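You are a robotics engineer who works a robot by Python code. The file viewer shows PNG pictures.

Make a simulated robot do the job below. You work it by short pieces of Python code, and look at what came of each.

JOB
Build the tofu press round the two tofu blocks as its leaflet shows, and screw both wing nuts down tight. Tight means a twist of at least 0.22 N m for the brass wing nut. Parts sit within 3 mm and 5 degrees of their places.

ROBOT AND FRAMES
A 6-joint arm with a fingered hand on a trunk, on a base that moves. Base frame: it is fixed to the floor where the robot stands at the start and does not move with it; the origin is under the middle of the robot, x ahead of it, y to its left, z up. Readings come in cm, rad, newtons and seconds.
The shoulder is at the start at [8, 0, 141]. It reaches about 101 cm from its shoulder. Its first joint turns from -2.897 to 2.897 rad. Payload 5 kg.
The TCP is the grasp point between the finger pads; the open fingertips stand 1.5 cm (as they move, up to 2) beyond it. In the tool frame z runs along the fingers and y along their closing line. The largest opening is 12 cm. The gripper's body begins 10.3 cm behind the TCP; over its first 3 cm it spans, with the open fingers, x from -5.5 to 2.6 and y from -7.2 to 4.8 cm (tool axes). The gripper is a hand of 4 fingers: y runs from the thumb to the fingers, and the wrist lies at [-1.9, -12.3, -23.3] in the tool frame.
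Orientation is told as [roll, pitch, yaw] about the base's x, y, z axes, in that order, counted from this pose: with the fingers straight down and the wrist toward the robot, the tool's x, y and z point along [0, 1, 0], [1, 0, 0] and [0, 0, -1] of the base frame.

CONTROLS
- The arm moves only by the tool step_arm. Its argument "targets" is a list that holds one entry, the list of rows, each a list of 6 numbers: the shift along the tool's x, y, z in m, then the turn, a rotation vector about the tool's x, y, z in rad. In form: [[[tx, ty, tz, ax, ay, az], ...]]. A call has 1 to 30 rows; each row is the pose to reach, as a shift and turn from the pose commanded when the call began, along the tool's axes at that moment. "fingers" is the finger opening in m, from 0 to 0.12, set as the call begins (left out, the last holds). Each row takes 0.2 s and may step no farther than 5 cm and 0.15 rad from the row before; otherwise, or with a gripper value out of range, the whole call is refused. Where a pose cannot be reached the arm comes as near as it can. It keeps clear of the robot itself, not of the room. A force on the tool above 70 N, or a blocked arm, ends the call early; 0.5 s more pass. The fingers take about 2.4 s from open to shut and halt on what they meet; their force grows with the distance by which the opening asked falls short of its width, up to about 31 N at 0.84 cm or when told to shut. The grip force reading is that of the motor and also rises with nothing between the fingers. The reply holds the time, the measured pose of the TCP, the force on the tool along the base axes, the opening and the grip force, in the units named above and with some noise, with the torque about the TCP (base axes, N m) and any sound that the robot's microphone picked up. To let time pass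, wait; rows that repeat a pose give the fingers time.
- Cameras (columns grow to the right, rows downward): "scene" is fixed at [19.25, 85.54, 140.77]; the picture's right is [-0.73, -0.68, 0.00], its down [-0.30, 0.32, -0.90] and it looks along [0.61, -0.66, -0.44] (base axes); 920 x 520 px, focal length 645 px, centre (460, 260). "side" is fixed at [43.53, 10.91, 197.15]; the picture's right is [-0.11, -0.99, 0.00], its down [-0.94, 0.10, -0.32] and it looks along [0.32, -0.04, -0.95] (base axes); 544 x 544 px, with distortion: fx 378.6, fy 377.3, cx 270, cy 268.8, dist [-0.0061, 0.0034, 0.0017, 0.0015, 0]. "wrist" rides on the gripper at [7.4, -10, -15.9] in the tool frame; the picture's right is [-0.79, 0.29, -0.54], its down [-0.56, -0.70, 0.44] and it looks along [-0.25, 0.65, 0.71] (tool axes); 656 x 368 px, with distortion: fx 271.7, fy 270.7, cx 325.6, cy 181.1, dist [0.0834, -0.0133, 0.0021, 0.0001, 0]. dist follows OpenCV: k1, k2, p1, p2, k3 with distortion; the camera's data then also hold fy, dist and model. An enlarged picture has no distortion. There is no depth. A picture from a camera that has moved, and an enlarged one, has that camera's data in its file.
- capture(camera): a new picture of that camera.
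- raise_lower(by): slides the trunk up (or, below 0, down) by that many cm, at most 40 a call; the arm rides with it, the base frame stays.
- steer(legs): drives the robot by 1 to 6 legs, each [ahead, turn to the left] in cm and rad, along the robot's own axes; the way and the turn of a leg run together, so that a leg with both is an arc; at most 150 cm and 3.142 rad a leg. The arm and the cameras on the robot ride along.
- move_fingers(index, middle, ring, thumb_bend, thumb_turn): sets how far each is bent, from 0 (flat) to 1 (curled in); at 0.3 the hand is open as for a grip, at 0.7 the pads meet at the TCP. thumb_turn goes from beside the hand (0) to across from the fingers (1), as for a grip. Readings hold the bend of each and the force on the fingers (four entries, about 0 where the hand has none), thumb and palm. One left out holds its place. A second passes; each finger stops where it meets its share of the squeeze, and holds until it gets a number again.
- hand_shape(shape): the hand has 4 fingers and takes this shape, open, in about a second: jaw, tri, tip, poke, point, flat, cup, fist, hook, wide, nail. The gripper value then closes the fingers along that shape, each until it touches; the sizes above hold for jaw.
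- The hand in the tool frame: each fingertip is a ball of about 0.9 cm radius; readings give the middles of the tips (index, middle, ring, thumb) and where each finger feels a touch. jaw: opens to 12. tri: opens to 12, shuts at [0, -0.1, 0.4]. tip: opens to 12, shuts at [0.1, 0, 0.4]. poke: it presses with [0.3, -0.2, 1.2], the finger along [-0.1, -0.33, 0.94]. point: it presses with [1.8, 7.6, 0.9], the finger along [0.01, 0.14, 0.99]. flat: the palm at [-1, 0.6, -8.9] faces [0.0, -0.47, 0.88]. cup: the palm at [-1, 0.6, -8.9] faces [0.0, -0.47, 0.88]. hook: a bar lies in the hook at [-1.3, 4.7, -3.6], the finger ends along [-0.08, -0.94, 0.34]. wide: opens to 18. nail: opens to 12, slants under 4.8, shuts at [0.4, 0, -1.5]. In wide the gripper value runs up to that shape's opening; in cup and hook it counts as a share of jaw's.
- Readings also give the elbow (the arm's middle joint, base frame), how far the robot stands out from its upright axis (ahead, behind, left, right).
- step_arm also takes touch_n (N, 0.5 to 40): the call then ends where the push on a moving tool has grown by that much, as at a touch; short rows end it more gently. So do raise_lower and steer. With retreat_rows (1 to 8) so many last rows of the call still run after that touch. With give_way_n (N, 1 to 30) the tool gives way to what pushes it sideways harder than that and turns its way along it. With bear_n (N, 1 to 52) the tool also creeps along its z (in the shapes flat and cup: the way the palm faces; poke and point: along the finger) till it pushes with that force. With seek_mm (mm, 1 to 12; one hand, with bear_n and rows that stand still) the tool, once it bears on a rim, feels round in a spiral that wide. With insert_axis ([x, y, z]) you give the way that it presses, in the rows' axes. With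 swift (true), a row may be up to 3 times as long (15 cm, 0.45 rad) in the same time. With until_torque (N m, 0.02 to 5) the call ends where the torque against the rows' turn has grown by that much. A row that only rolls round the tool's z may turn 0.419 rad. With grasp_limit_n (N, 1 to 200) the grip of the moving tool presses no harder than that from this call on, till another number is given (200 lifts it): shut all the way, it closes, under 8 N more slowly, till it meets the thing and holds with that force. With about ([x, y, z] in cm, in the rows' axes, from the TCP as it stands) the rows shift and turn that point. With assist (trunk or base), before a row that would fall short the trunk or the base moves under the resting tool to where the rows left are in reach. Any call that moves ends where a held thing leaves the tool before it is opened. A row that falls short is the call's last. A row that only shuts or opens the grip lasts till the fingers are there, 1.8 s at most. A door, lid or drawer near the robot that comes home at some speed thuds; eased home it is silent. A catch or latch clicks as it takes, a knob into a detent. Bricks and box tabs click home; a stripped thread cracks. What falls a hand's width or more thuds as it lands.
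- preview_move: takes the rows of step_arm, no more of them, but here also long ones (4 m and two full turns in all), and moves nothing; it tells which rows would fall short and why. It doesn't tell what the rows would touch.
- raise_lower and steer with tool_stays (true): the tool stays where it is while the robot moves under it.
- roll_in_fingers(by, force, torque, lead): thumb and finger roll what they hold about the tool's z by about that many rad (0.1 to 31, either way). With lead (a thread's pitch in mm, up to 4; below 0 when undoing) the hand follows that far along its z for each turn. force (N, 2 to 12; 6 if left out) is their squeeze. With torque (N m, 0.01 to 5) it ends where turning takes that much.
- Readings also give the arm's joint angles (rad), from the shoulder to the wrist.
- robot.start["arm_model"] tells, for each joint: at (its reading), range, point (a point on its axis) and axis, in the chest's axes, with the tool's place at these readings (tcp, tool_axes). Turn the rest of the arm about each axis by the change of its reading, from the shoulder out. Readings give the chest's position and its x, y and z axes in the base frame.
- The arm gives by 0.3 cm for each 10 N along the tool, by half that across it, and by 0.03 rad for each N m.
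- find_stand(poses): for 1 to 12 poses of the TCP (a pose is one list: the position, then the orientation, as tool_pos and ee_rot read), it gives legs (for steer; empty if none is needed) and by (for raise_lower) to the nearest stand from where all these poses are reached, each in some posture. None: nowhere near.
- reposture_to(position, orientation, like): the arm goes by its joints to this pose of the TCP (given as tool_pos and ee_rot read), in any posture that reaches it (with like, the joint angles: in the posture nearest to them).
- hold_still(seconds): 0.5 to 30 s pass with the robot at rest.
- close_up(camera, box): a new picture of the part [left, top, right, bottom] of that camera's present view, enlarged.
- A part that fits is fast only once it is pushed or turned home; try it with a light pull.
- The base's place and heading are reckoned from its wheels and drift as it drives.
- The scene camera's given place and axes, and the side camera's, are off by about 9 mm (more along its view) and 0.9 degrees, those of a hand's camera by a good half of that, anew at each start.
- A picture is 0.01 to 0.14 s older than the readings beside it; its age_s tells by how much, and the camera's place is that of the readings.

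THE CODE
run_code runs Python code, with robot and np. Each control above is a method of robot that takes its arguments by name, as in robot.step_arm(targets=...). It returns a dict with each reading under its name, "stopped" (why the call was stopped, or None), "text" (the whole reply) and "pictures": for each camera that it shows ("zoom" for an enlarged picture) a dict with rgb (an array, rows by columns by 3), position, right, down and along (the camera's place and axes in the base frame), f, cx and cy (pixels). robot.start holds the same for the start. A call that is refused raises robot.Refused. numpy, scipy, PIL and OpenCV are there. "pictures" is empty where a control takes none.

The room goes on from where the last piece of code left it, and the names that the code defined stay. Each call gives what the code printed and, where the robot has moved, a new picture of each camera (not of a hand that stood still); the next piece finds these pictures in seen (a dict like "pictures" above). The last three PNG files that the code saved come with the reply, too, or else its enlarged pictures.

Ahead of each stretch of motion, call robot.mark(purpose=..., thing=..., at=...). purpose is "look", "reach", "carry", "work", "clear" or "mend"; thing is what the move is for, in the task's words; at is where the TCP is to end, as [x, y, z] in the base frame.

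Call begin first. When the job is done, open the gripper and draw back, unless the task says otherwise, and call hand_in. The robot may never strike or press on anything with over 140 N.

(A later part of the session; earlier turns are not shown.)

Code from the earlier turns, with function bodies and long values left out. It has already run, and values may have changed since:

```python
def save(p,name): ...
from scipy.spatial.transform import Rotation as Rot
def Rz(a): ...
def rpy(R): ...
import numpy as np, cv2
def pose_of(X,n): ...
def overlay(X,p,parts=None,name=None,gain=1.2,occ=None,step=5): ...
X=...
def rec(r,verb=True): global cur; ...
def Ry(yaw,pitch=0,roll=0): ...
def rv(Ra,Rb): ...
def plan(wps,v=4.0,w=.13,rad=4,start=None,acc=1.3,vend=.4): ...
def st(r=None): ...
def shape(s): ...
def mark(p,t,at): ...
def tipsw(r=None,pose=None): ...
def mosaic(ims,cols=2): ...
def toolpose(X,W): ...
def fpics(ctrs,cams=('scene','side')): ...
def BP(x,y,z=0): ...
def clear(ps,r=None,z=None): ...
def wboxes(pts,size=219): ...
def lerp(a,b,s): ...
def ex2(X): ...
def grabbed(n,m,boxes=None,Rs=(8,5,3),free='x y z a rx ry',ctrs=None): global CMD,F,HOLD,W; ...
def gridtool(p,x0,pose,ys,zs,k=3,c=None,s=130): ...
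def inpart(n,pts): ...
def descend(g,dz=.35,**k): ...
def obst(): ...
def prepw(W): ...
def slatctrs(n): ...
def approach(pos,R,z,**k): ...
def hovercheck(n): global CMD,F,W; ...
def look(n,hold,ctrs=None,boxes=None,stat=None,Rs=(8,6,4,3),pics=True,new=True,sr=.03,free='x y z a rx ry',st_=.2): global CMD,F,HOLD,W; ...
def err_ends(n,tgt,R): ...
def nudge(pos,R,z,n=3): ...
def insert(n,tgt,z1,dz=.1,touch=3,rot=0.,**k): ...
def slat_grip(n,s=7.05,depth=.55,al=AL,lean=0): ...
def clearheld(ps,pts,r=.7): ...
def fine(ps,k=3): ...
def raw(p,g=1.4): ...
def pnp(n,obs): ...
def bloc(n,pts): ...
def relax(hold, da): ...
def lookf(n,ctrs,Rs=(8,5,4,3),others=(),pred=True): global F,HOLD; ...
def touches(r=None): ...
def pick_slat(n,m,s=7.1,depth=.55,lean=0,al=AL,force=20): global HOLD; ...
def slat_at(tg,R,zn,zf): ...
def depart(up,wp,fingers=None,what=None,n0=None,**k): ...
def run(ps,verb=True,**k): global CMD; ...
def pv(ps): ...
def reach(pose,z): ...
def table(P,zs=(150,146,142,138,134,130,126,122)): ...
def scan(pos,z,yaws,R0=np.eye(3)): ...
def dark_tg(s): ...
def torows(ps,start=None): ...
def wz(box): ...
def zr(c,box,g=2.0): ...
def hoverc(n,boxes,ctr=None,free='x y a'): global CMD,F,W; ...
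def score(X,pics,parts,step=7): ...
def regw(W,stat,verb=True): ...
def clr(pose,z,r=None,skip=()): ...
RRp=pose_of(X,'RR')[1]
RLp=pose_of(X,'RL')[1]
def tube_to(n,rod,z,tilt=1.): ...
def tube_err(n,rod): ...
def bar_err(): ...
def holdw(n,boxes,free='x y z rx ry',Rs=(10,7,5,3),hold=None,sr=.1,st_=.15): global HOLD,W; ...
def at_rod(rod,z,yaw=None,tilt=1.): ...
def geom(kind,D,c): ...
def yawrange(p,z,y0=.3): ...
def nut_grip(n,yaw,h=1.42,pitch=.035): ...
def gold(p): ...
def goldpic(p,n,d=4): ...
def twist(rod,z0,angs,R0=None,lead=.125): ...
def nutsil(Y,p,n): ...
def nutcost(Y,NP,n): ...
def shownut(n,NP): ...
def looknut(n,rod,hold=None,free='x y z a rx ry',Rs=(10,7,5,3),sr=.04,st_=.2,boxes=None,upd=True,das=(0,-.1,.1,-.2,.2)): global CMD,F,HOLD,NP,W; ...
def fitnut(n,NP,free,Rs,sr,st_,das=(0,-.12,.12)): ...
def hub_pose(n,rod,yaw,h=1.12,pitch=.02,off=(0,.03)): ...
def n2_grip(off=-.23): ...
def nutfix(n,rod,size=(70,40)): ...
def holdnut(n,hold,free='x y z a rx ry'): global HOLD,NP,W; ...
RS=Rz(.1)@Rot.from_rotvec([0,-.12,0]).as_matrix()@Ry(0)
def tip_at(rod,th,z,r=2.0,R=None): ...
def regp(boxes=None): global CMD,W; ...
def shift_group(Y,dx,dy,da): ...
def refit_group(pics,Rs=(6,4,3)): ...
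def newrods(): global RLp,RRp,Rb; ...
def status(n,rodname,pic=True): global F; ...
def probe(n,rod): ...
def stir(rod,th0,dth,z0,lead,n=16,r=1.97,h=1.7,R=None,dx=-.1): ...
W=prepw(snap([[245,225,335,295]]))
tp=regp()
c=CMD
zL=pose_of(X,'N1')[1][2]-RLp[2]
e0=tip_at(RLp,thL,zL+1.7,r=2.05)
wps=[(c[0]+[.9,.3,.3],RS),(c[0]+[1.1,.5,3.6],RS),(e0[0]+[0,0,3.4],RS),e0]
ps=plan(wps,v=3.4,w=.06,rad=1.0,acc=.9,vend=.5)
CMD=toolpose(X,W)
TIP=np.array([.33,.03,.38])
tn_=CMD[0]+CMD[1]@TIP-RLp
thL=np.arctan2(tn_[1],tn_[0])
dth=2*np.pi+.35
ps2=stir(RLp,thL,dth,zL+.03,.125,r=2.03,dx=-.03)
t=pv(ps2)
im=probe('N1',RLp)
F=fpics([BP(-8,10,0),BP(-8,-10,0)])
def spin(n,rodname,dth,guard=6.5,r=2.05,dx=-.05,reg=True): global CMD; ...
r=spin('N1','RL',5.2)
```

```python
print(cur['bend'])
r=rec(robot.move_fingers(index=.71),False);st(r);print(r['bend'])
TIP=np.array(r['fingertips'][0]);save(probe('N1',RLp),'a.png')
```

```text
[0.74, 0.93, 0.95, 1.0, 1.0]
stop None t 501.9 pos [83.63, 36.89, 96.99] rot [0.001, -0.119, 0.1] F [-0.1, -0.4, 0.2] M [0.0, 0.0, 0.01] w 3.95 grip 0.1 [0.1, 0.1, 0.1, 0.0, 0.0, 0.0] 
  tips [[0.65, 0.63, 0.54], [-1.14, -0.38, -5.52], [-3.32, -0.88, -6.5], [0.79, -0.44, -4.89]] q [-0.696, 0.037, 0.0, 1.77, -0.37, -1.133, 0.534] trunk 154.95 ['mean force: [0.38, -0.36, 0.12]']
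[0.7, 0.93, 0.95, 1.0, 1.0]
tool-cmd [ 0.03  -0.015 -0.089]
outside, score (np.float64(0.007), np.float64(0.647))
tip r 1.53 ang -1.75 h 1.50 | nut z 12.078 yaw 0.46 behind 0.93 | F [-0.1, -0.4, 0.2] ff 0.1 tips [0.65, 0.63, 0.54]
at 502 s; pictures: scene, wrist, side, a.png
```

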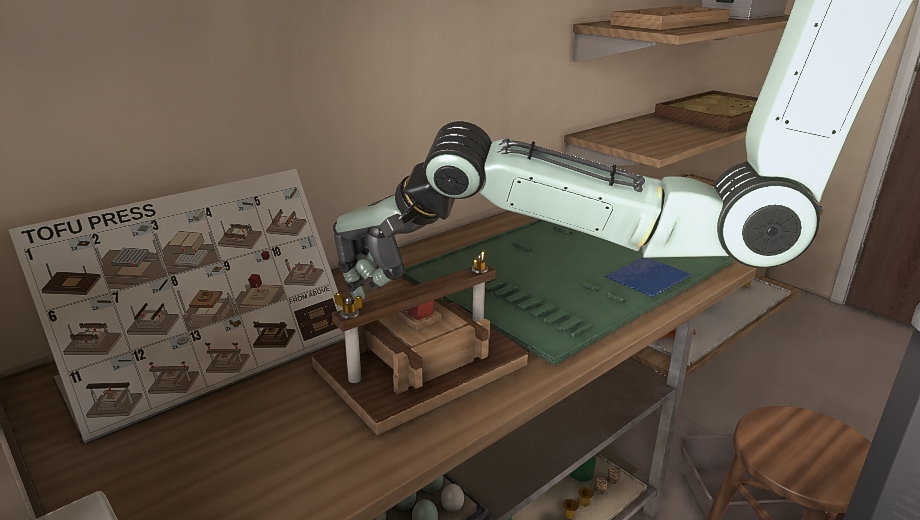

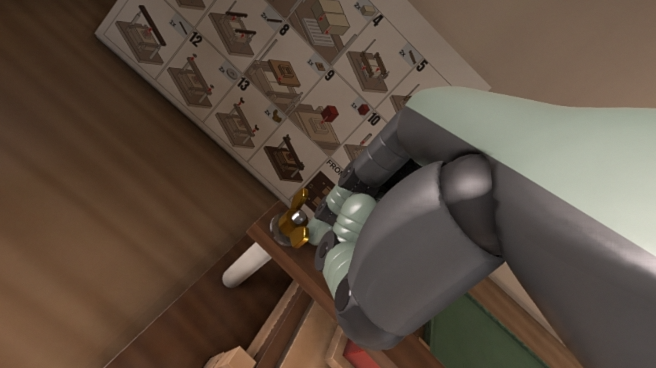

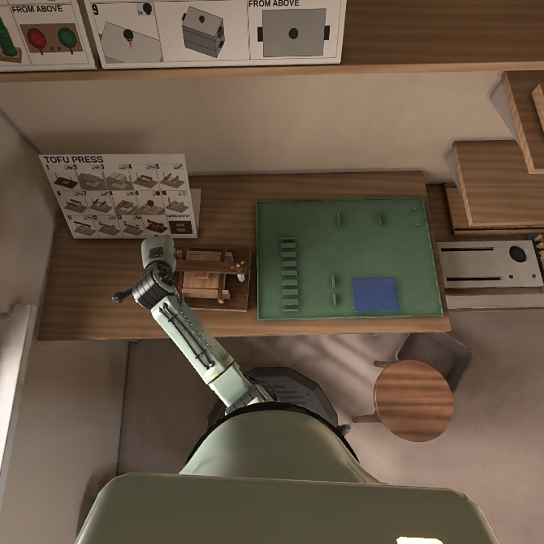

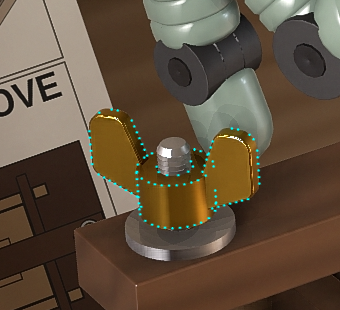

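```python
r=spin('N1','RL',2*np.pi+.4,guard=6.5,r=2.03,dx=0);print(r['bend'])
```

```text
18 rows stopped in row 3: the force on the tool changed by as much as was asked; the commanded pose now lies on the row's line, as far along as the tool got 503.3
n 930 med 0.19 inl 0.85
group moved [-0.  0.  0.]
tool-cmd [0.053 0.057 0.094]
outside, score (np.float64(0.007), np.float64(0.613))
tip r 1.47 ang -1.91 h 1.67 | nut z 12.078 yaw 0.46 behind 0.77 | F [-0.1, -1.0, 0.8] ff 1.5 tips [0.89, 1.63, 0.67] contact [[0.61 0.6  1.04]]
[0.63, 0.93, 0.95, 1.0, 1.0]
at 503 s; pictures: scene, wrist, side, a.png
```

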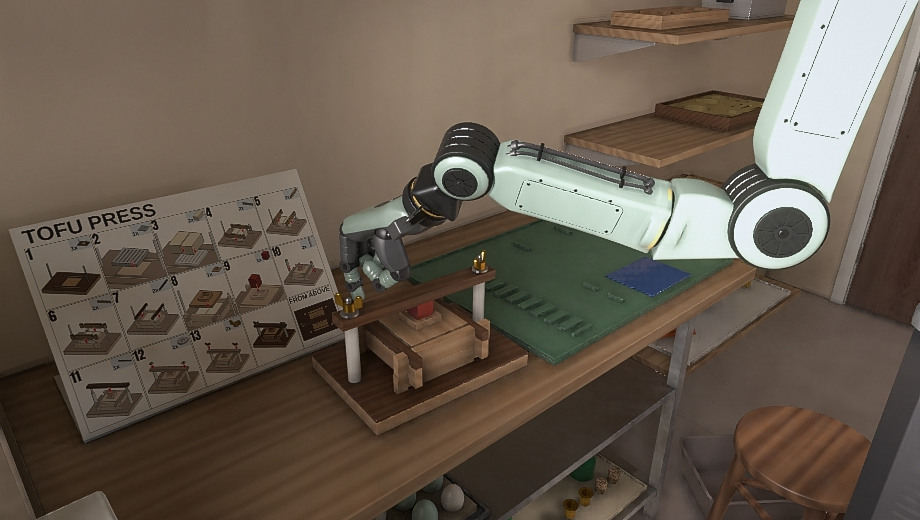

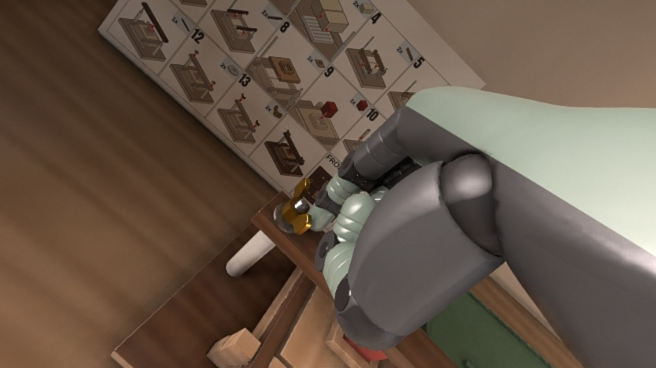

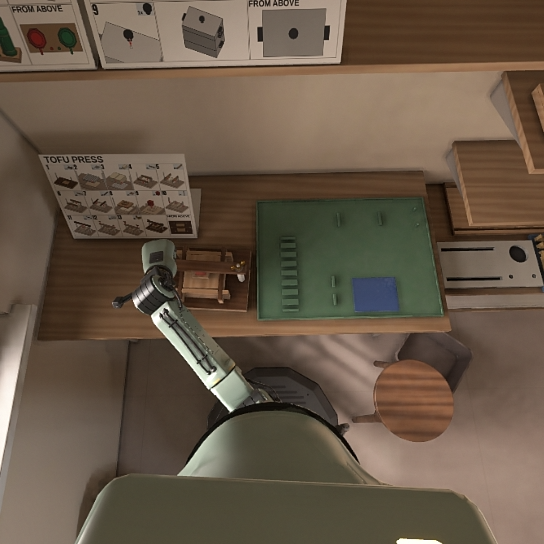

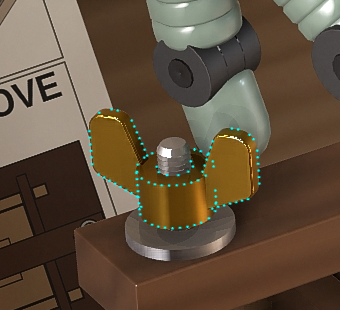

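```python
CMD=toolpose(X,W);c=CMD
def hub_pose(n,rod,yaw,h=1.3):
    return (np.r_[rod[:2],pose_of(X,n)[1][2]+h],Ry(yaw))
yg=X['N1.a']%np.pi+np.pi/2;g=hub_pose('N1',RLp,yg);print(yg,g[0])
top=(g[0]+[0,-.5,4.6],Ry(.55))
ps=plan([(c[0]+[.5,-.5,.5],c[1]),(c[0]+[.6,-.5,3.2],c[1]),top],v=2.5,w=.13,rad=.6);print(len(ps),[p[0].round(1) for p in ps])
ps2=plan([(g[0]+[0,0,3.6],Ry(yg-.15)),(g[0]+[0,0,.6],g[1])],v=2,w=.145,rad=1,start=top);print(len(ps2))
t=pv(ps+ps2);assert 'every row' in t;clear(ps2)
mark('reach','wing nut',g[0]);run(ps);shape('tri');run(ps2,fingers=.044)
QN3=[[275,200,385,275],[130,245,349,368],[130,150,390,296]]
looknut('N1',RLp,None,free='z a',Rs=(10,7,5,3));print(inpart('N1',tipsw(pose=CMD)))
```

```text
2.032814924486006 [84.459 39.239 96.281]
7 [array([82.8, 36.3, 97.8]), array([ 83. ,  36.3, 100. ]), array([ 83.4,  37. , 100.5]), array([ 83.8,  37.6, 100.6]), array([ 84.1,  38.2, 100.8]), array([ 84.3,  38.5, 100.8]), array([ 84.5,  38.7, 100.9])]
12
every row is in reach
fingertips at the last pose, as now bent (base frame): [[83.1, 40.3, 96.1], [85.8, 39.4, 102.3], [88.0, 39.9, 103.3], [84.1, 38.5, 101.7]]
clear {'RL': (0.5, 0)}
stop None t 505.1 pos [84.59, 38.83, 100.7] rot [0.0, -0.001, 0.556] F [-0.2, 0.7, -0.1] M [-0.01, -0.04, 0.02] w 4.36 grip 0.0 [0.0, 0.0, 0.1, 0.1, 0.1, 0.0] 
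  tips [[0.89, 1.45, 0.69], [-1.14, -0.38, -5.52], [-3.32, -0.88, -6.5], [0.79, -0.44, -4.89]] q [-0.56, 0.157, 0.0, 1.785, 0.061, -1.297, -0.096] trunk 154.99 ["joints allow a turn about the tool's z of: [1.92, -2.967]"]
stop None t 506.0 pos [84.59, 38.87, 100.67] rot [0.0, -0.001, 0.556] F [-0.3, 0.1, 0.0] M [0.03, 0.03, 0.0] w 10.91 grip 0.0 [0.0, 0.0, 0.0, 0.0, 0.0, 0.1] 
  tips [[1.1, 6.27, 0.65], [-1.25, 6.25, 0.38], [-3.32, -0.88, -6.5], [-0.01, -6.63, 0.27]] q [-0.56, 0.157, 0.0, 1.784, 0.061, -1.297, -0.094] trunk 154.99 []
stop None t 509.2 pos [84.58, 39.15, 96.87] rot [0.004, -0.003, 2.044] F [-0.4, -1.0, -0.6] M [-0.02, 0.05, -0.01] w 4.36 grip 0.0 [0.1, 0.0, 0.0, 0.0, 0.0, 0.0] 
  tips [[1.08, 3.12, 0.48], [-1.09, 3.11, 0.53], [-3.35, -0.84, -6.58], [0.07, -3.19, 0.3]] q [-0.41, 0.539, 0.0, 1.091, 0.644, -1.719, -1.663] trunk 154.99 ["joints allow a turn about the tool's z of: [4.189, -0.873]"]
outside, score (np.float64(0.016), np.float64(0.364))
tool [84.617 39.222 96.93 ] [ 0.005 -0.006  2.04 ] cmd [84.459 39.239 96.881] [0.    0.    2.033]
hold [0.124 0.076 1.96 ] [ 0.005  0.006 -1.   ] sd [0.009 0.006]
foot [ 0.     0.    12.068] axis [0. 0.]
nut yaw 16.153 rel -0.024
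[[ 1.021 -3.012  1.504]
 [-1.148 -3.054  1.443]
 [-3.538  0.884  8.517]
 [-0.14   3.273  1.64 ]]
at 509 s; pictures: scene, wrist, side, a.png, c.png
```

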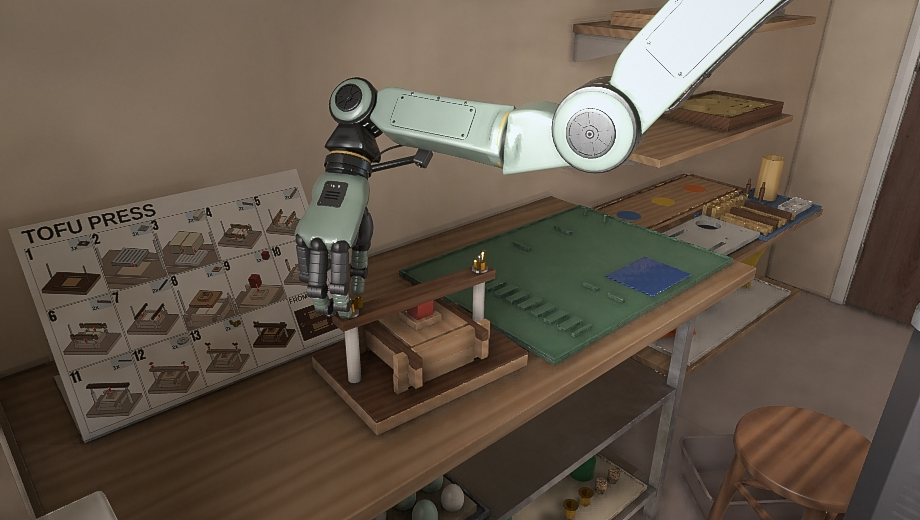

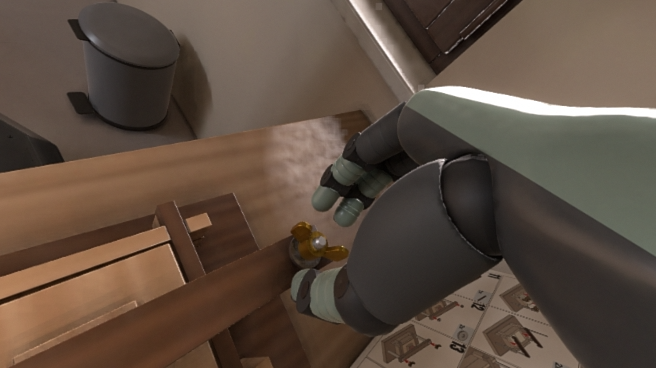

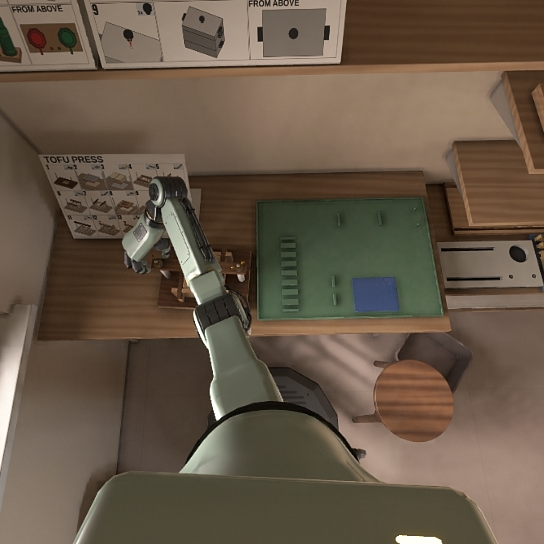

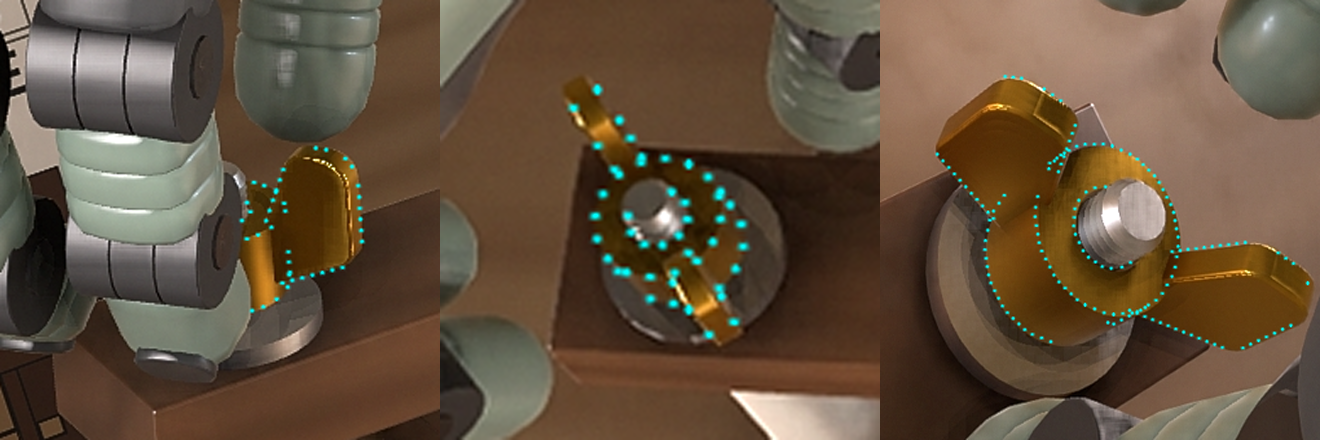

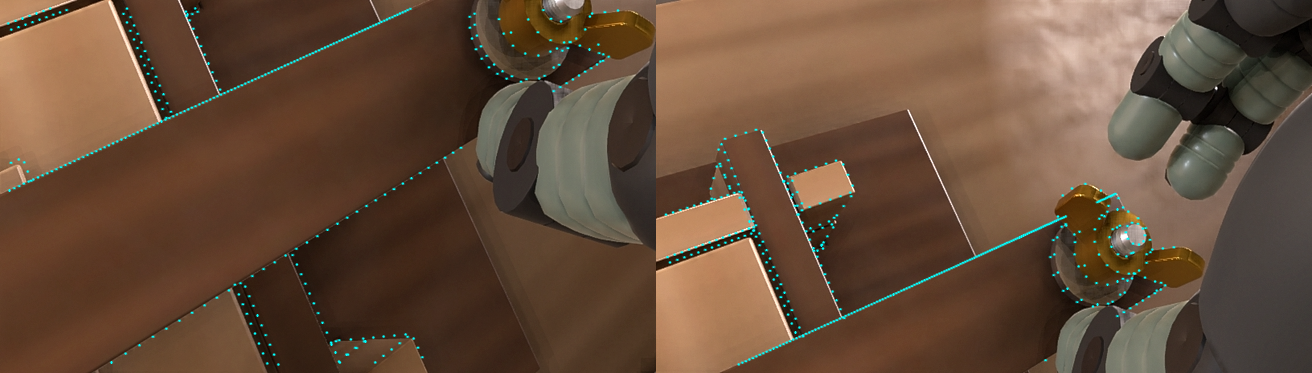

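```python
X['N1.a']%=np.pi
def rolls(p,y0,y1,step):
    n=int(np.ceil((abs(y1-y0)-.5*step*2)/step));s=np.sign(y1-y0)
    ys=np.r_[y0+s*.45*step,np.linspace(y0+s*.45*step,y1-s*.45*step,n+1)[1:],y1];return [(p,Ry(y)) for y in ys]
yg=X['N1.a']+np.pi/2-.03;g=hub_pose('N1',RLp,yg,h=1.3);g=(g[0]+[.04,0,0],g[1])
run([lerp(CMD,g,.6),g],verb=False)
r=run([g]*3,fingers=0,grasp_limit_n=11)
ps=rolls(g[0],yg,yg-np.pi-.12,.2);print(len(ps));t=pv(ps);assert 'every row' in t
mark('work','wing nut',g[0])
r=run(ps,bear_n=3,until_torque=.15)
QE=[[275,200,385,275],[130,100,349,223],[150,200,410,346]]
X['N1.z']-=.06;looknut('N1',RLp,None,free='z a',Rs=(14,10,7,5,3),boxes=QE,upd=False)
F=fpics([BP(-8,10,0),BP(-8,-10,0)]);refit_group(F,(10,6,4,3));newrods()
```

```text
stop None t 512.4 pos [84.52, 39.27, 96.06] rot [-0.004, 0.003, 1.987] F [0.2, -1.6, -0.8] M [0.01, 0.02, -0.01] w 0.6 grip 7.4 [5.5, 5.0, 0.0, 0.1, 10.5, 0.0] 
  tips [[1.17, 1.08, 0.45], [-1.19, 1.04, 0.46], [-3.26, -0.77, -7.21], [0.01, -1.76, 0.48]] q [-0.408, 0.511, 0.0, 1.119, 0.644, -1.681, -1.627] trunk 154.99 ['mean force: [0.19, -0.13, 0.11]', 'touch: [[0.67, 0.63, 0.53], [-0.56, 0.57, 0.5], -, [0.08, -0.93, 0.37]]', "joints allow a turn about the tool's z of: [4.014, -0.873]"]
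18
every row is in reach
fingertips at the last pose, as now bent (base frame): [[85.9, 38.5, 95.7], [83.6, 38.0, 95.7], [81.1, 39.1, 103.3], [84.0, 40.9, 95.8]]
stop None t 516.5 pos [84.44, 39.0, 95.95] rot [0.004, -0.004, -1.278] F [-0.2, 0.3, 3.5] M [0.0, 0.01, 0.04] w 0.67 grip 11.3 [5.4, 5.1, 0.1, 0.0, 8.8, 0.0] 
  tips [[1.03, 1.04, 0.47], [-1.19, 1.04, 0.46], [-3.29, -0.51, -7.84], [0.04, -1.58, 0.3]] q [-0.843, 0.522, 0.0, 1.091, -0.609, -1.869, 1.913] trunk 154.99 ['touch: [[0.72, 0.51, 0.5], [-1.11, 0.45, 0.57], -, [-0.2, -0.88, 0.33]]', "joints allow a turn about the tool's z of: [0.873, -4.189]"]
outside, score (np.float64(0.016), np.float64(0.459))
tool [84.486 39.33  95.961] [ 0.002 -0.002 -1.28 ] cmd [84.37  39.345 96.058] [ 0.003 -0.005 -1.28 ]
hold [-0.054  0.077  1.07 ] [ 0.002  0.002 -1.   ] sd [0.009 0.006]
foot [ 0.     0.    11.987] axis [0. 0.]
nut yaw 0.435 rel 0.145
n 1005 med 0.2 inl 0.85
group moved [-0. -0.  0.]
at 516 s; pictures: scene, wrist, side, a.png, c.png
```

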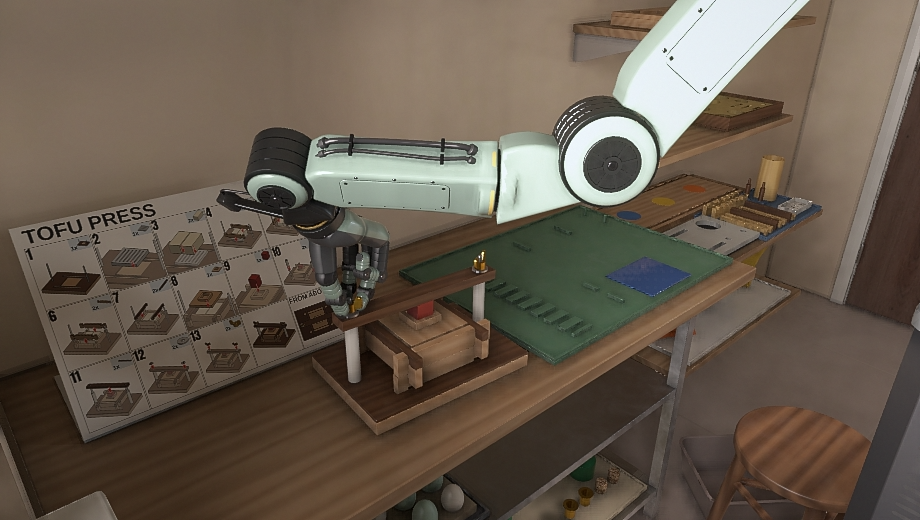

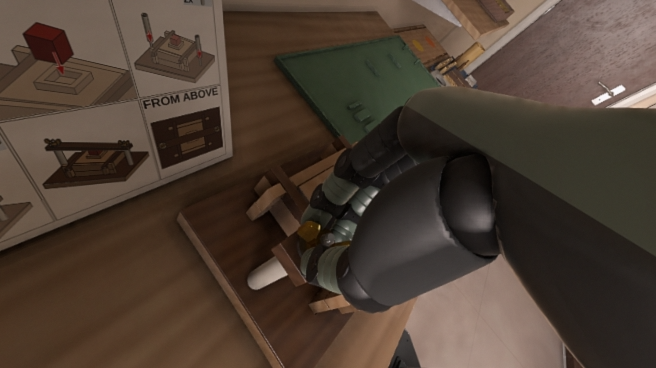

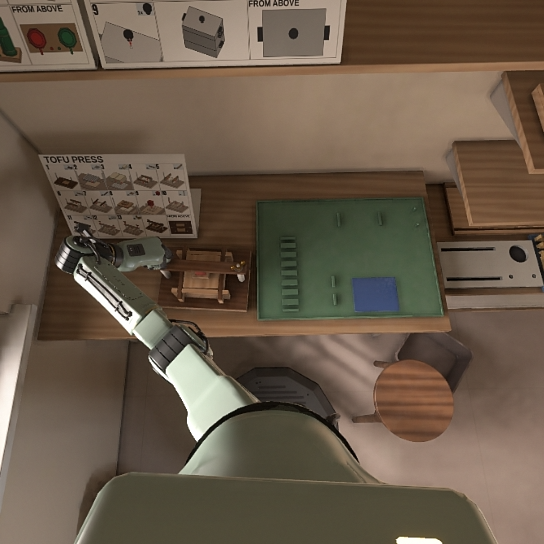

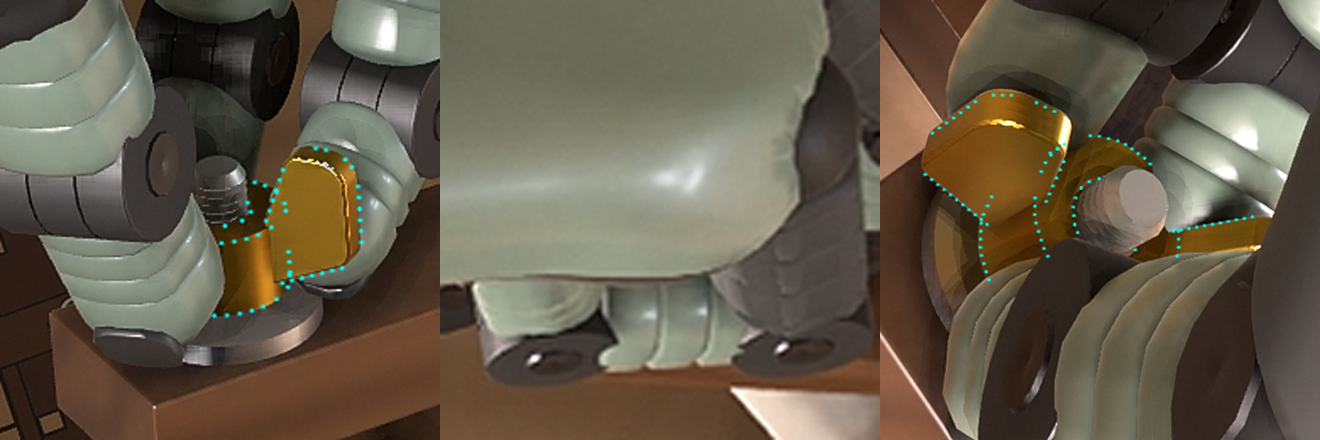

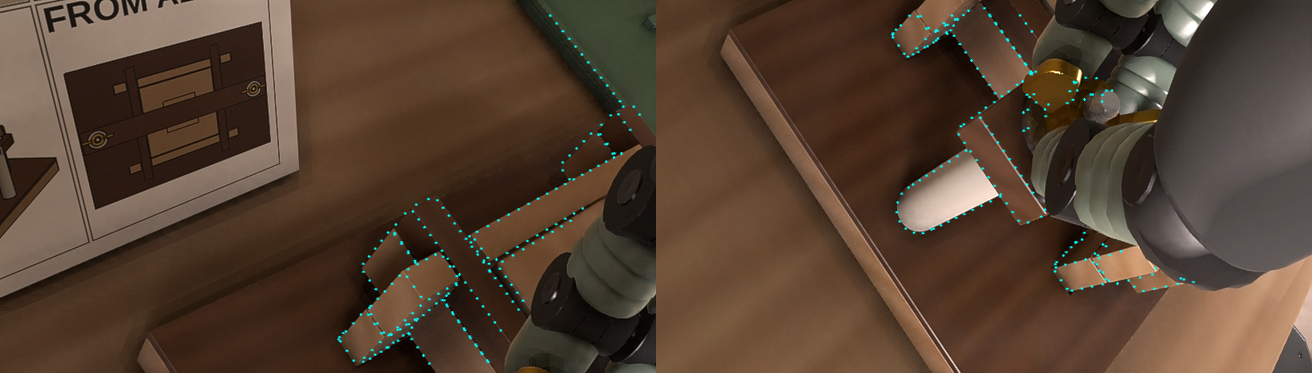

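```python
QS_=[[275,200,385,275],[130,245,349,368],[130,150,390,296]]
def halfturn(n,rodname,zt=13.13,grip=11,guard=.15,extra=.14,turn=np.pi,back=True):
    global CMD
    rod=pose_of(X,rodname)[1]
    if back:
        CMD=toolpose(X,W);y0=rpy(CMD[1])[2];yg=X[n+'.a']%np.pi+np.pi/2-.02;p=np.r_[rod[:2]+OFFB,rod[2]+zt+.05]
        ps=[CMD,(p,Ry(y0+.03))]+rolls(p,y0+.03,yg,.33);t=robot.preview_move(targets=[torows(ps)])['text'];assert 'every row' in t,t
        mark('work','wing nut',p);run([CMD],fingers=.044,verb=False);run(ps[1:],verb=False)
    looknut(n,rod,None,free='z a',Rs=(10,7,5,3),boxes=QS_,das=(0,))
    yg=X[n+'.a']%np.pi+np.pi/2-.02;g=(np.r_[rod[:2]+[.04,0],rod[2]+zt],Ry(yg));e=g[0]-CMD[0];print('start error',e.round(2))
    if np.linalg.norm(e)>.13 or abs(rv(CMD[1],g[1])[2])>.06:run([g],verb=False)
    g=CMD;run([g]*3,fingers=0,grasp_limit_n=grip,verb=False);yg=rpy(g[1])[2]
    ps=rolls(g[0],yg,yg-turn-extra,.2);ps=[(p_,R_) for p_,R_ in ps]
    ps=[(g[0],Rz(rpy(R_)[2]-yg)@g[1]) if False else (g[0],g[1]@Rot.from_rotvec([0,0,yg-rpy(R_)[2]]).as_matrix()) for p_,R_ in ps]
    t=robot.preview_move(targets=[torows(ps)])['text'];assert 'every row' in t,t
    r_=run(ps,until_torque=guard)
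    X[n+'.z']-=.06*(not r_['stopped']);X[n+'.a']=rpy(CMD[1])[2]+np.pi/2+.14
    looknut(n,rod,None,free='z a',Rs=(14,10,7,5,3),boxes=QE,upd=False,das=(0,-.1,.1))
    F=fpics([BP(-8,10,0),BP(-8,-10,0)]);refit_group(F,(10,6,4,3));newrods();return r_
OFFB=np.array([0.,0.])
r=halfturn('N1','RL')
```

```text
outside, score (np.float64(0.015), np.float64(0.355))
tool [84.55  39.196 96.082] [-0.001 -0.001  1.989] cmd [84.458 39.239 96.083] [0.    0.    1.986]
hold [0.068 0.076 1.181] [-0.001  0.001 -1.   ] sd [0.009 0.005]
foot [ 0.     0.    11.998] axis [0. 0.]
nut yaw 0.411 rel -0.006
start error [-0.05  0.04 -0.05]
stop None t 527.8 pos [84.55, 39.24, 96.05] rot [-0.001, -0.005, -1.295] F [1.6, 2.3, -0.6] M [0.0, 0.01, 0.0] w 0.94 grip 11.1 [4.2, 3.0, 0.0, 0.1, 7.5, 0.0] 
  tips [[1.16, 1.04, 0.36], [-1.15, 1.1, 0.42], [-3.23, -0.47, -7.86], [0.12, -1.67, 0.23]] q [-0.841, 0.529, 0.0, 1.082, -0.604, -1.88, 1.93] trunk 155.05 ['touch: [[0.73, 0.46, 0.45], [-1.29, 0.53, 0.38], -, [-0.12, -0.8, 0.3]]', "joints allow a turn about the tool's z of: [0.873, -4.189]"]
outside, score (np.float64(0.025), np.float64(0.444))
tool [84.472 39.318 95.969] [-0.    -0.002 -1.3  ] cmd [84.55  39.196 96.082] [ 0.001  0.001 -1.293]
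hold [-0.034  0.07   1.135] [-0.     0.002 -1.   ] sd [0.01  0.006]
foot [ 0.    0.   11.93] axis [0. 0.]
nut yaw 0.456 rel 0.185
n 1006 med 0.2 inl 0.85
group moved [-0.  0. -0.]
at 528 s; pictures: scene, wrist, side, a.png, c.png
```

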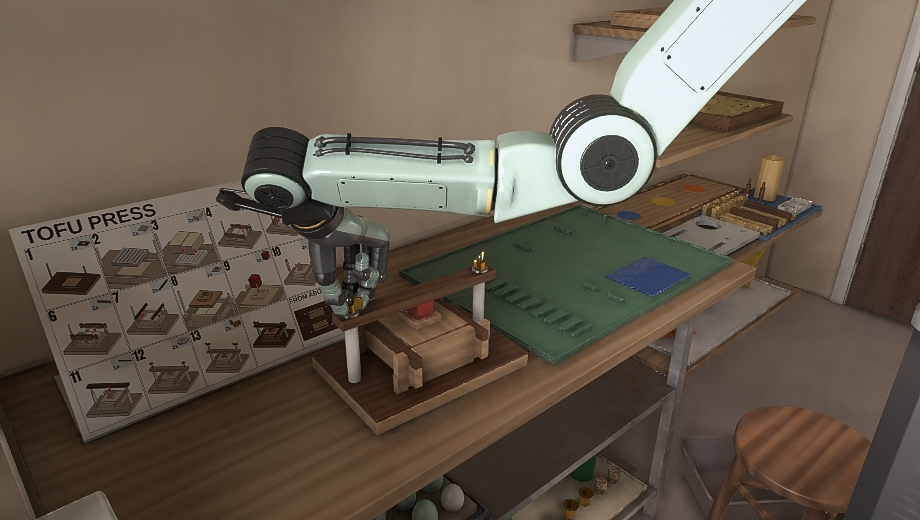

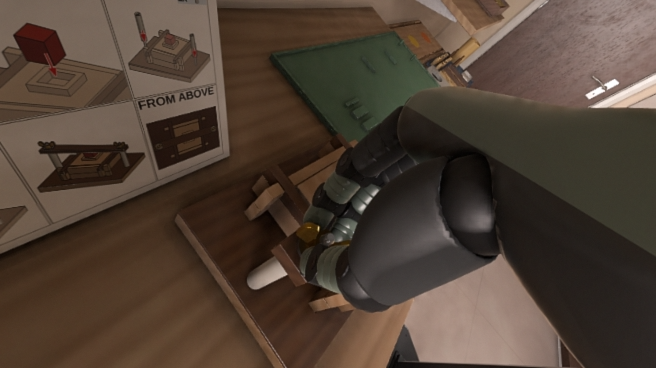

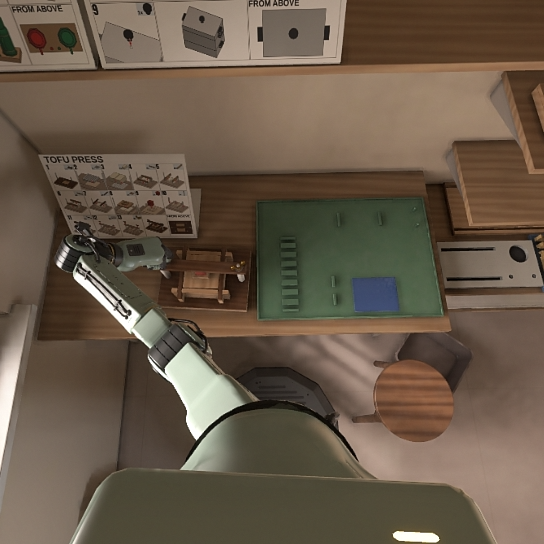

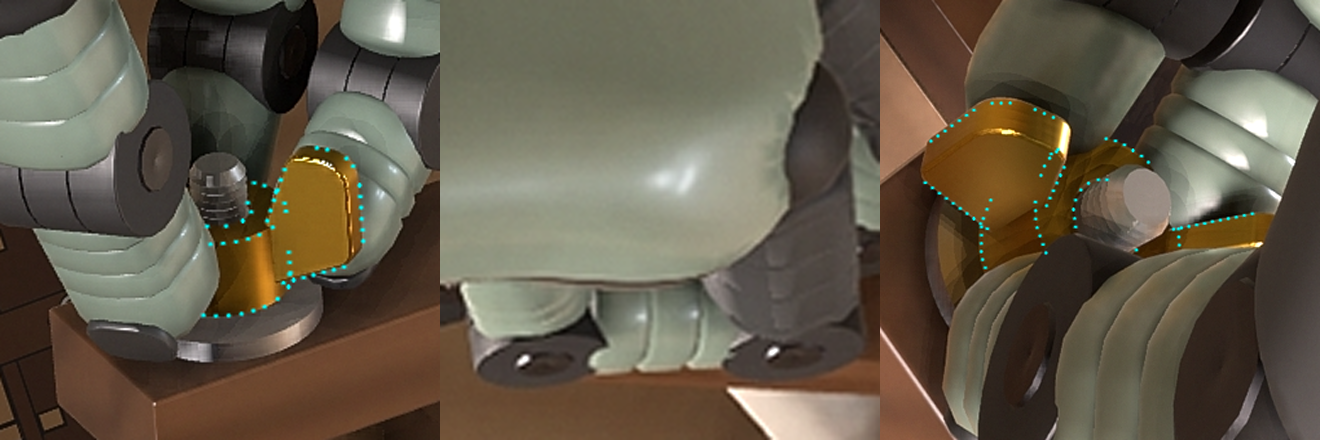

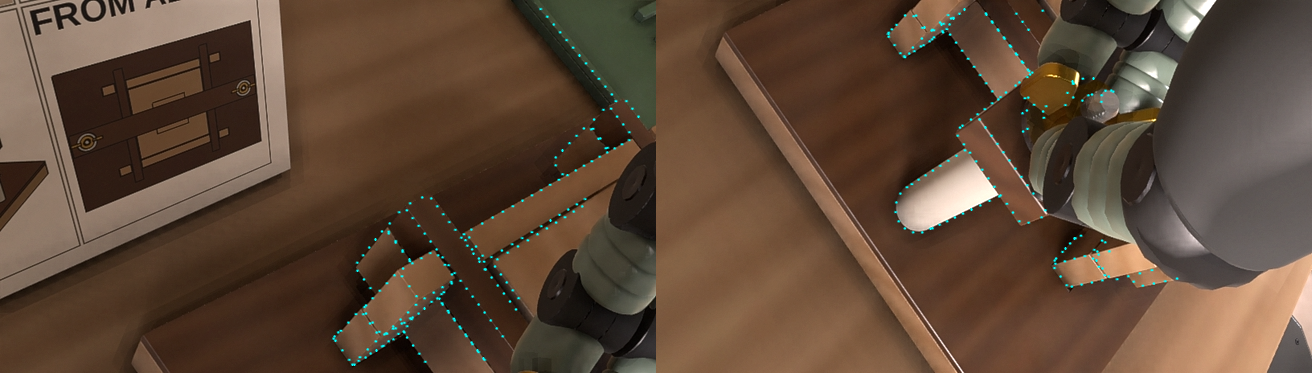

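```python
for k in range(3):
    b0=np.array([X['base.x'],X['base.y']])
    r=halfturn('N1','RL',zt=13.16,extra=.17)
    if r['stopped'] or np.linalg.norm(np.array([X['base.x'],X['base.y']])-b0)>.1:break
```

```text
outside, score (np.float64(0.018), np.float64(0.358))
tool [84.508 39.028 96.184] [-0.004 -0.004  2.018] cmd [84.458 39.239 96.113] [0.    0.    2.007]
hold [-0.042  0.207  1.34 ] [-0.004  0.004 -1.   ] sd [0.009 0.006]
foot [ 0.     0.    11.942] axis [0. 0.]
nut yaw 0.428 rel -0.02
start error [-0.01  0.21 -0.12]
stop None t 540.5 pos [84.48, 39.24, 96.04] rot [0.001, -0.007, -1.333] F [0.8, -2.2, -0.4] M [-0.01, -0.02, 0.02] w 0.68 grip 10.4 [5.2, 6.3, 0.0, 0.0, 7.8, 0.0] 
  tips [[1.25, 1.01, 0.52], [-1.11, 1.05, 0.5], [-3.35, -0.52, -7.85], [0.09, -1.59, 0.29]] q [-0.84, 0.546, 0.0, 1.052, -0.597, -1.89, 1.967] trunk 154.98 ['touch: [[0.65, 0.5, 0.51], [-1.16, 0.57, 0.52], -, [-0.07, -0.94, 0.29]]', "joints allow a turn about the tool's z of: [0.698, -4.189]"]
outside, score (np.float64(0.02), np.float64(0.448))
tool [84.476 39.272 96.017] [ 0.001 -0.009 -1.336] cmd [84.498 39.239 96.063] [ 0.     0.    -1.333]
hold [-0.026  0.016  1.252] [ 0.001  0.009 -1.   ] sd [0.01  0.006]
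foot [ 0.     0.    11.862] axis [0. 0.]
nut yaw 0.437 rel 0.202
n 999 med 0.2 inl 0.86
group moved [-0. -0.  0.]
outside, score (np.float64(0.015), np.float64(0.322))
tool [84.38  39.203 96.27 ] [ 0.003 -0.013  1.983] cmd [84.458 39.239 96.113] [0.    0.    1.988]
hold [-0.091 -0.018  1.498] [ 0.003  0.013 -1.   ] sd [0.009 0.005]
foot [ 0.     0.    11.868] axis [0. 0.]
nut yaw 0.355 rel -0.057
start error [ 0.12  0.04 -0.21]
stop None t 552.8 pos [84.45, 39.21, 95.73] rot [0.01, -0.011, -1.398] F [-2.3, -3.9, 0.1] M [-0.03, 0.0, 0.03] w 0.91 grip 11.1 [5.6, 8.4, 0.1, 0.0, 8.0, 0.1] 
  tips [[1.09, 1.12, 0.43], [-1.25, 0.98, 0.4], [-3.3, -0.57, -7.81], [-0.02, -1.55, 0.29]] q [-0.838, 0.569, 0.0, 1.005, -0.581, -1.899, 2.039] trunk 154.98 ['touch: [[0.54, 0.65, 0.39], [-0.98, 0.46, 0.47], -, [-0.06, -0.93, 0.3]]', "joints allow a turn about the tool's z of: [0.698, -4.189]"]
outside, score (np.float64(0.043), np.float64(0.289))
tool [84.508 39.321 95.787] [ 0.01  -0.007 -1.399] cmd [84.498 39.239 96.063] [ 0.     0.    -1.406]
hold [-0.074  0.065  1.073] [ 0.01   0.007 -1.   ] sd [0.012 0.007]
foot [ 0.    0.   11.81] axis [0. 0.]
nut yaw 0.281 rel 0.109
n 1002 med 0.2 inl 0.86
group moved [-0.     0.001 -0.   ]
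outside, score (np.float64(0.014), np.float64(0.537))
tool [84.445 39.135 96.341] [ 0.008 -0.003  1.825] cmd [84.458 39.24  96.113] [0.    0.    1.832]
hold [-0.052  0.094  1.608] [ 0.008  0.003 -1.   ] sd [0.007 0.004]
foot [ 0.     0.    11.829] axis [0. 0.]
nut yaw 0.242 rel -0.012
start error [ 0.05  0.1  -0.28]
stop None t 565.6 pos [84.5, 39.08, 95.97] rot [0.011, -0.005, -1.512] F [-1.3, -3.9, 0.2] M [-0.03, -0.01, 0.05] w 0.65 grip 11.0 [5.7, 6.8, 0.0, 0.1, 8.0, 0.0] 
  tips [[1.02, 0.98, 0.47], [-1.09, 0.92, 0.53], [-3.36, -0.54, -7.82], [-0.09, -1.81, 0.34]] q [-0.826, 0.611, 0.0, 0.937, -0.539, -1.929, 2.149] trunk 155.04 ['touch: [[0.72, 0.41, 0.47], [-1.08, 0.43, 0.48], -, [-0.18, -0.93, 0.27]]', "joints allow a turn about the tool's z of: [0.524, -4.363]"]
outside, score (np.float64(0.062), np.float64(0.311))
tool [84.537 39.25  95.899] [ 0.01  -0.003 -1.512] cmd [84.498 39.24  96.063] [ 0.     0.    -1.518]
hold [-0.093  0.002  1.248] [ 0.01   0.003 -1.   ] sd [0.012 0.007]
foot [ 0.     0.    11.747] axis [0. 0.]
nut yaw 0.272 rel 0.213
n 977 med 0.2 inl 0.86
group moved [ 0.001  0.001 -0.   ]
at 566 s; pictures: scene, wrist, side, a.png, c.png
```

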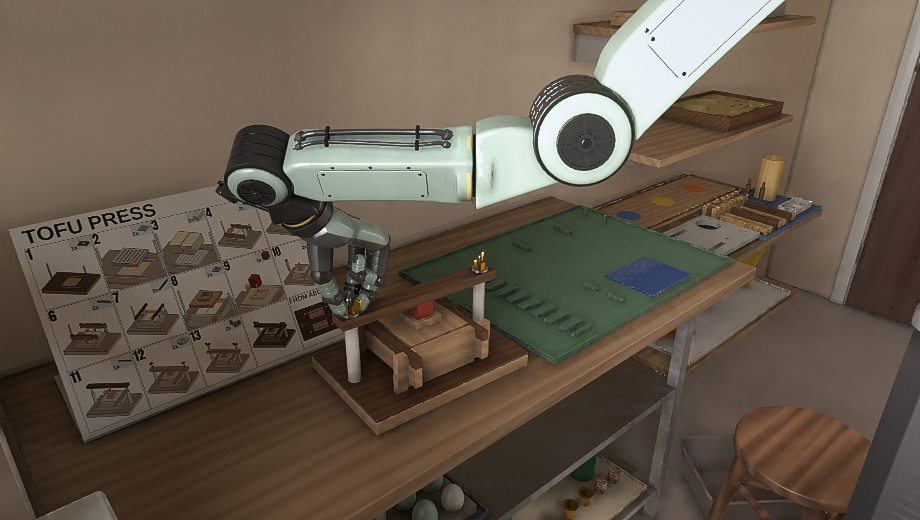

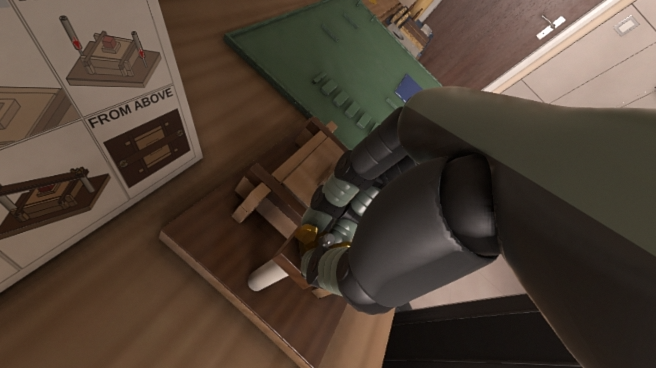

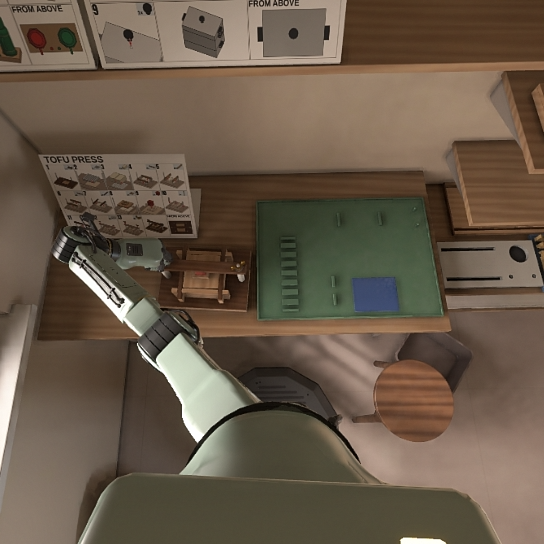

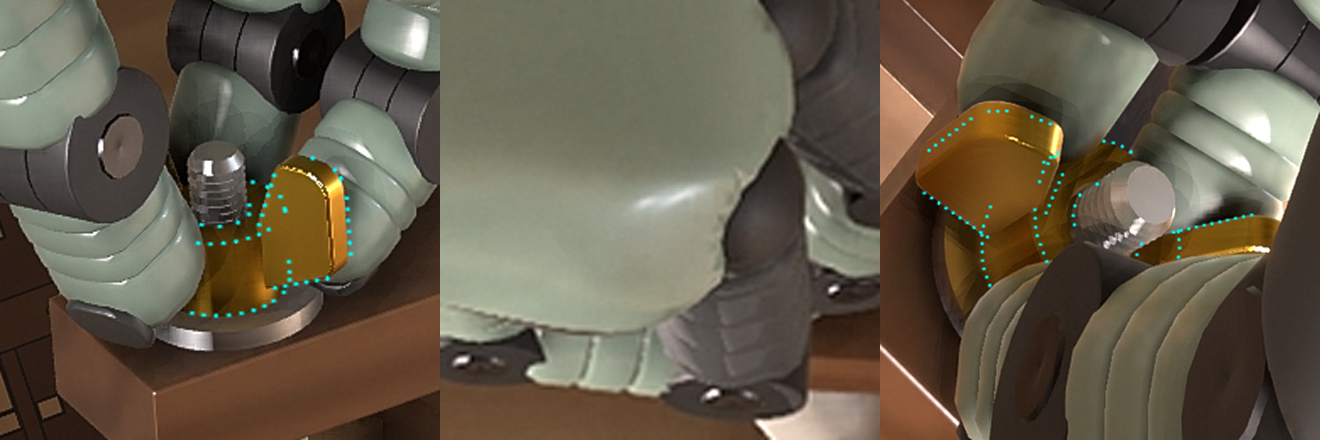

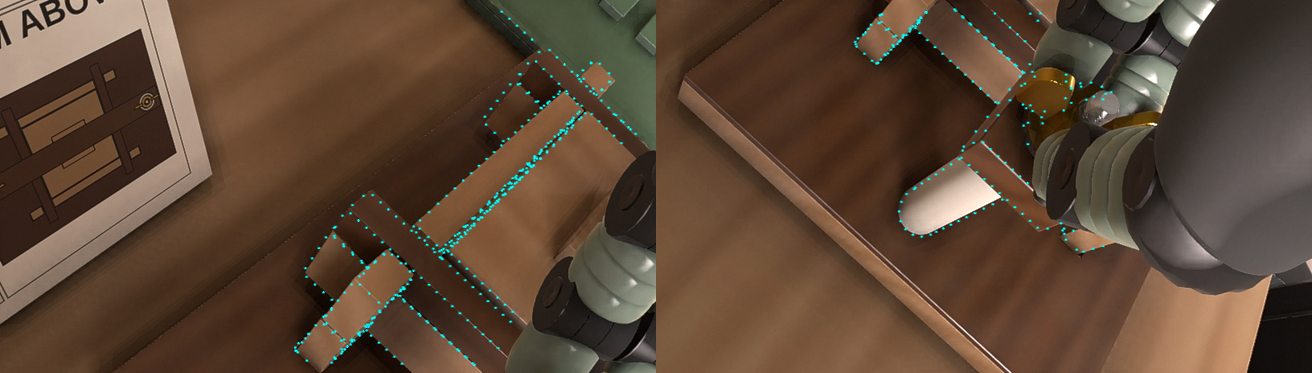

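```python
n='N1';rod=RLp;zt=13.13
CMD=toolpose(X,W);y0=rpy(CMD[1])[2];yg=.22+np.pi/2-.02;p=np.r_[rod[:2],rod[2]+zt-.05]
ps=[(p,Ry(y0+.03))]+rolls(p,y0+.03,yg,.33);t=pv(ps);assert 'every row' in t
mark('work','wing nut',p);run([CMD],fingers=.044,verb=False);run(ps,verb=False)
looknut(n,rod,None,free='z a',Rs=(14,10,7,5,3),boxes=QS_,das=(0,-.1))
yg=X[n+'.a']%np.pi+np.pi/2-.02;g=(np.r_[rod[:2]+[0,-.02],rod[2]+zt],Ry(yg));print('start error',(g[0]-CMD[0]).round(2),rv(CMD[1],g[1]))
c_=robot.capture(camera='wrist');print([k for k in c_.keys()])
```

```text
every row is in reach
fingertips at the last pose, as now bent (base frame): [[83.2, 40.0, 95.6], [85.3, 40.5, 95.5], [87.8, 39.4, 103.8], [84.8, 37.6, 95.8]]
outside, score (np.float64(0.021), np.float64(0.311))
tool [84.573 39.181 96.185] [ 0.015 -0.007  1.768] cmd [84.458 39.24  95.983] [0.    0.    1.771]
hold [0.078 0.071 1.512] [ 0.015  0.007 -1.   ] sd [0.009 0.005]
foot [ 0.     0.    11.772] axis [0. 0.]
nut yaw 0.21 rel 0.012
start error [-0.11  0.04 -0.15] [ 0.006 -0.015  0.008]
['stopped', 'text', 'taken', 'pictures']
at 570 s; pictures: scene, wrist, side, a.png, c.png
```

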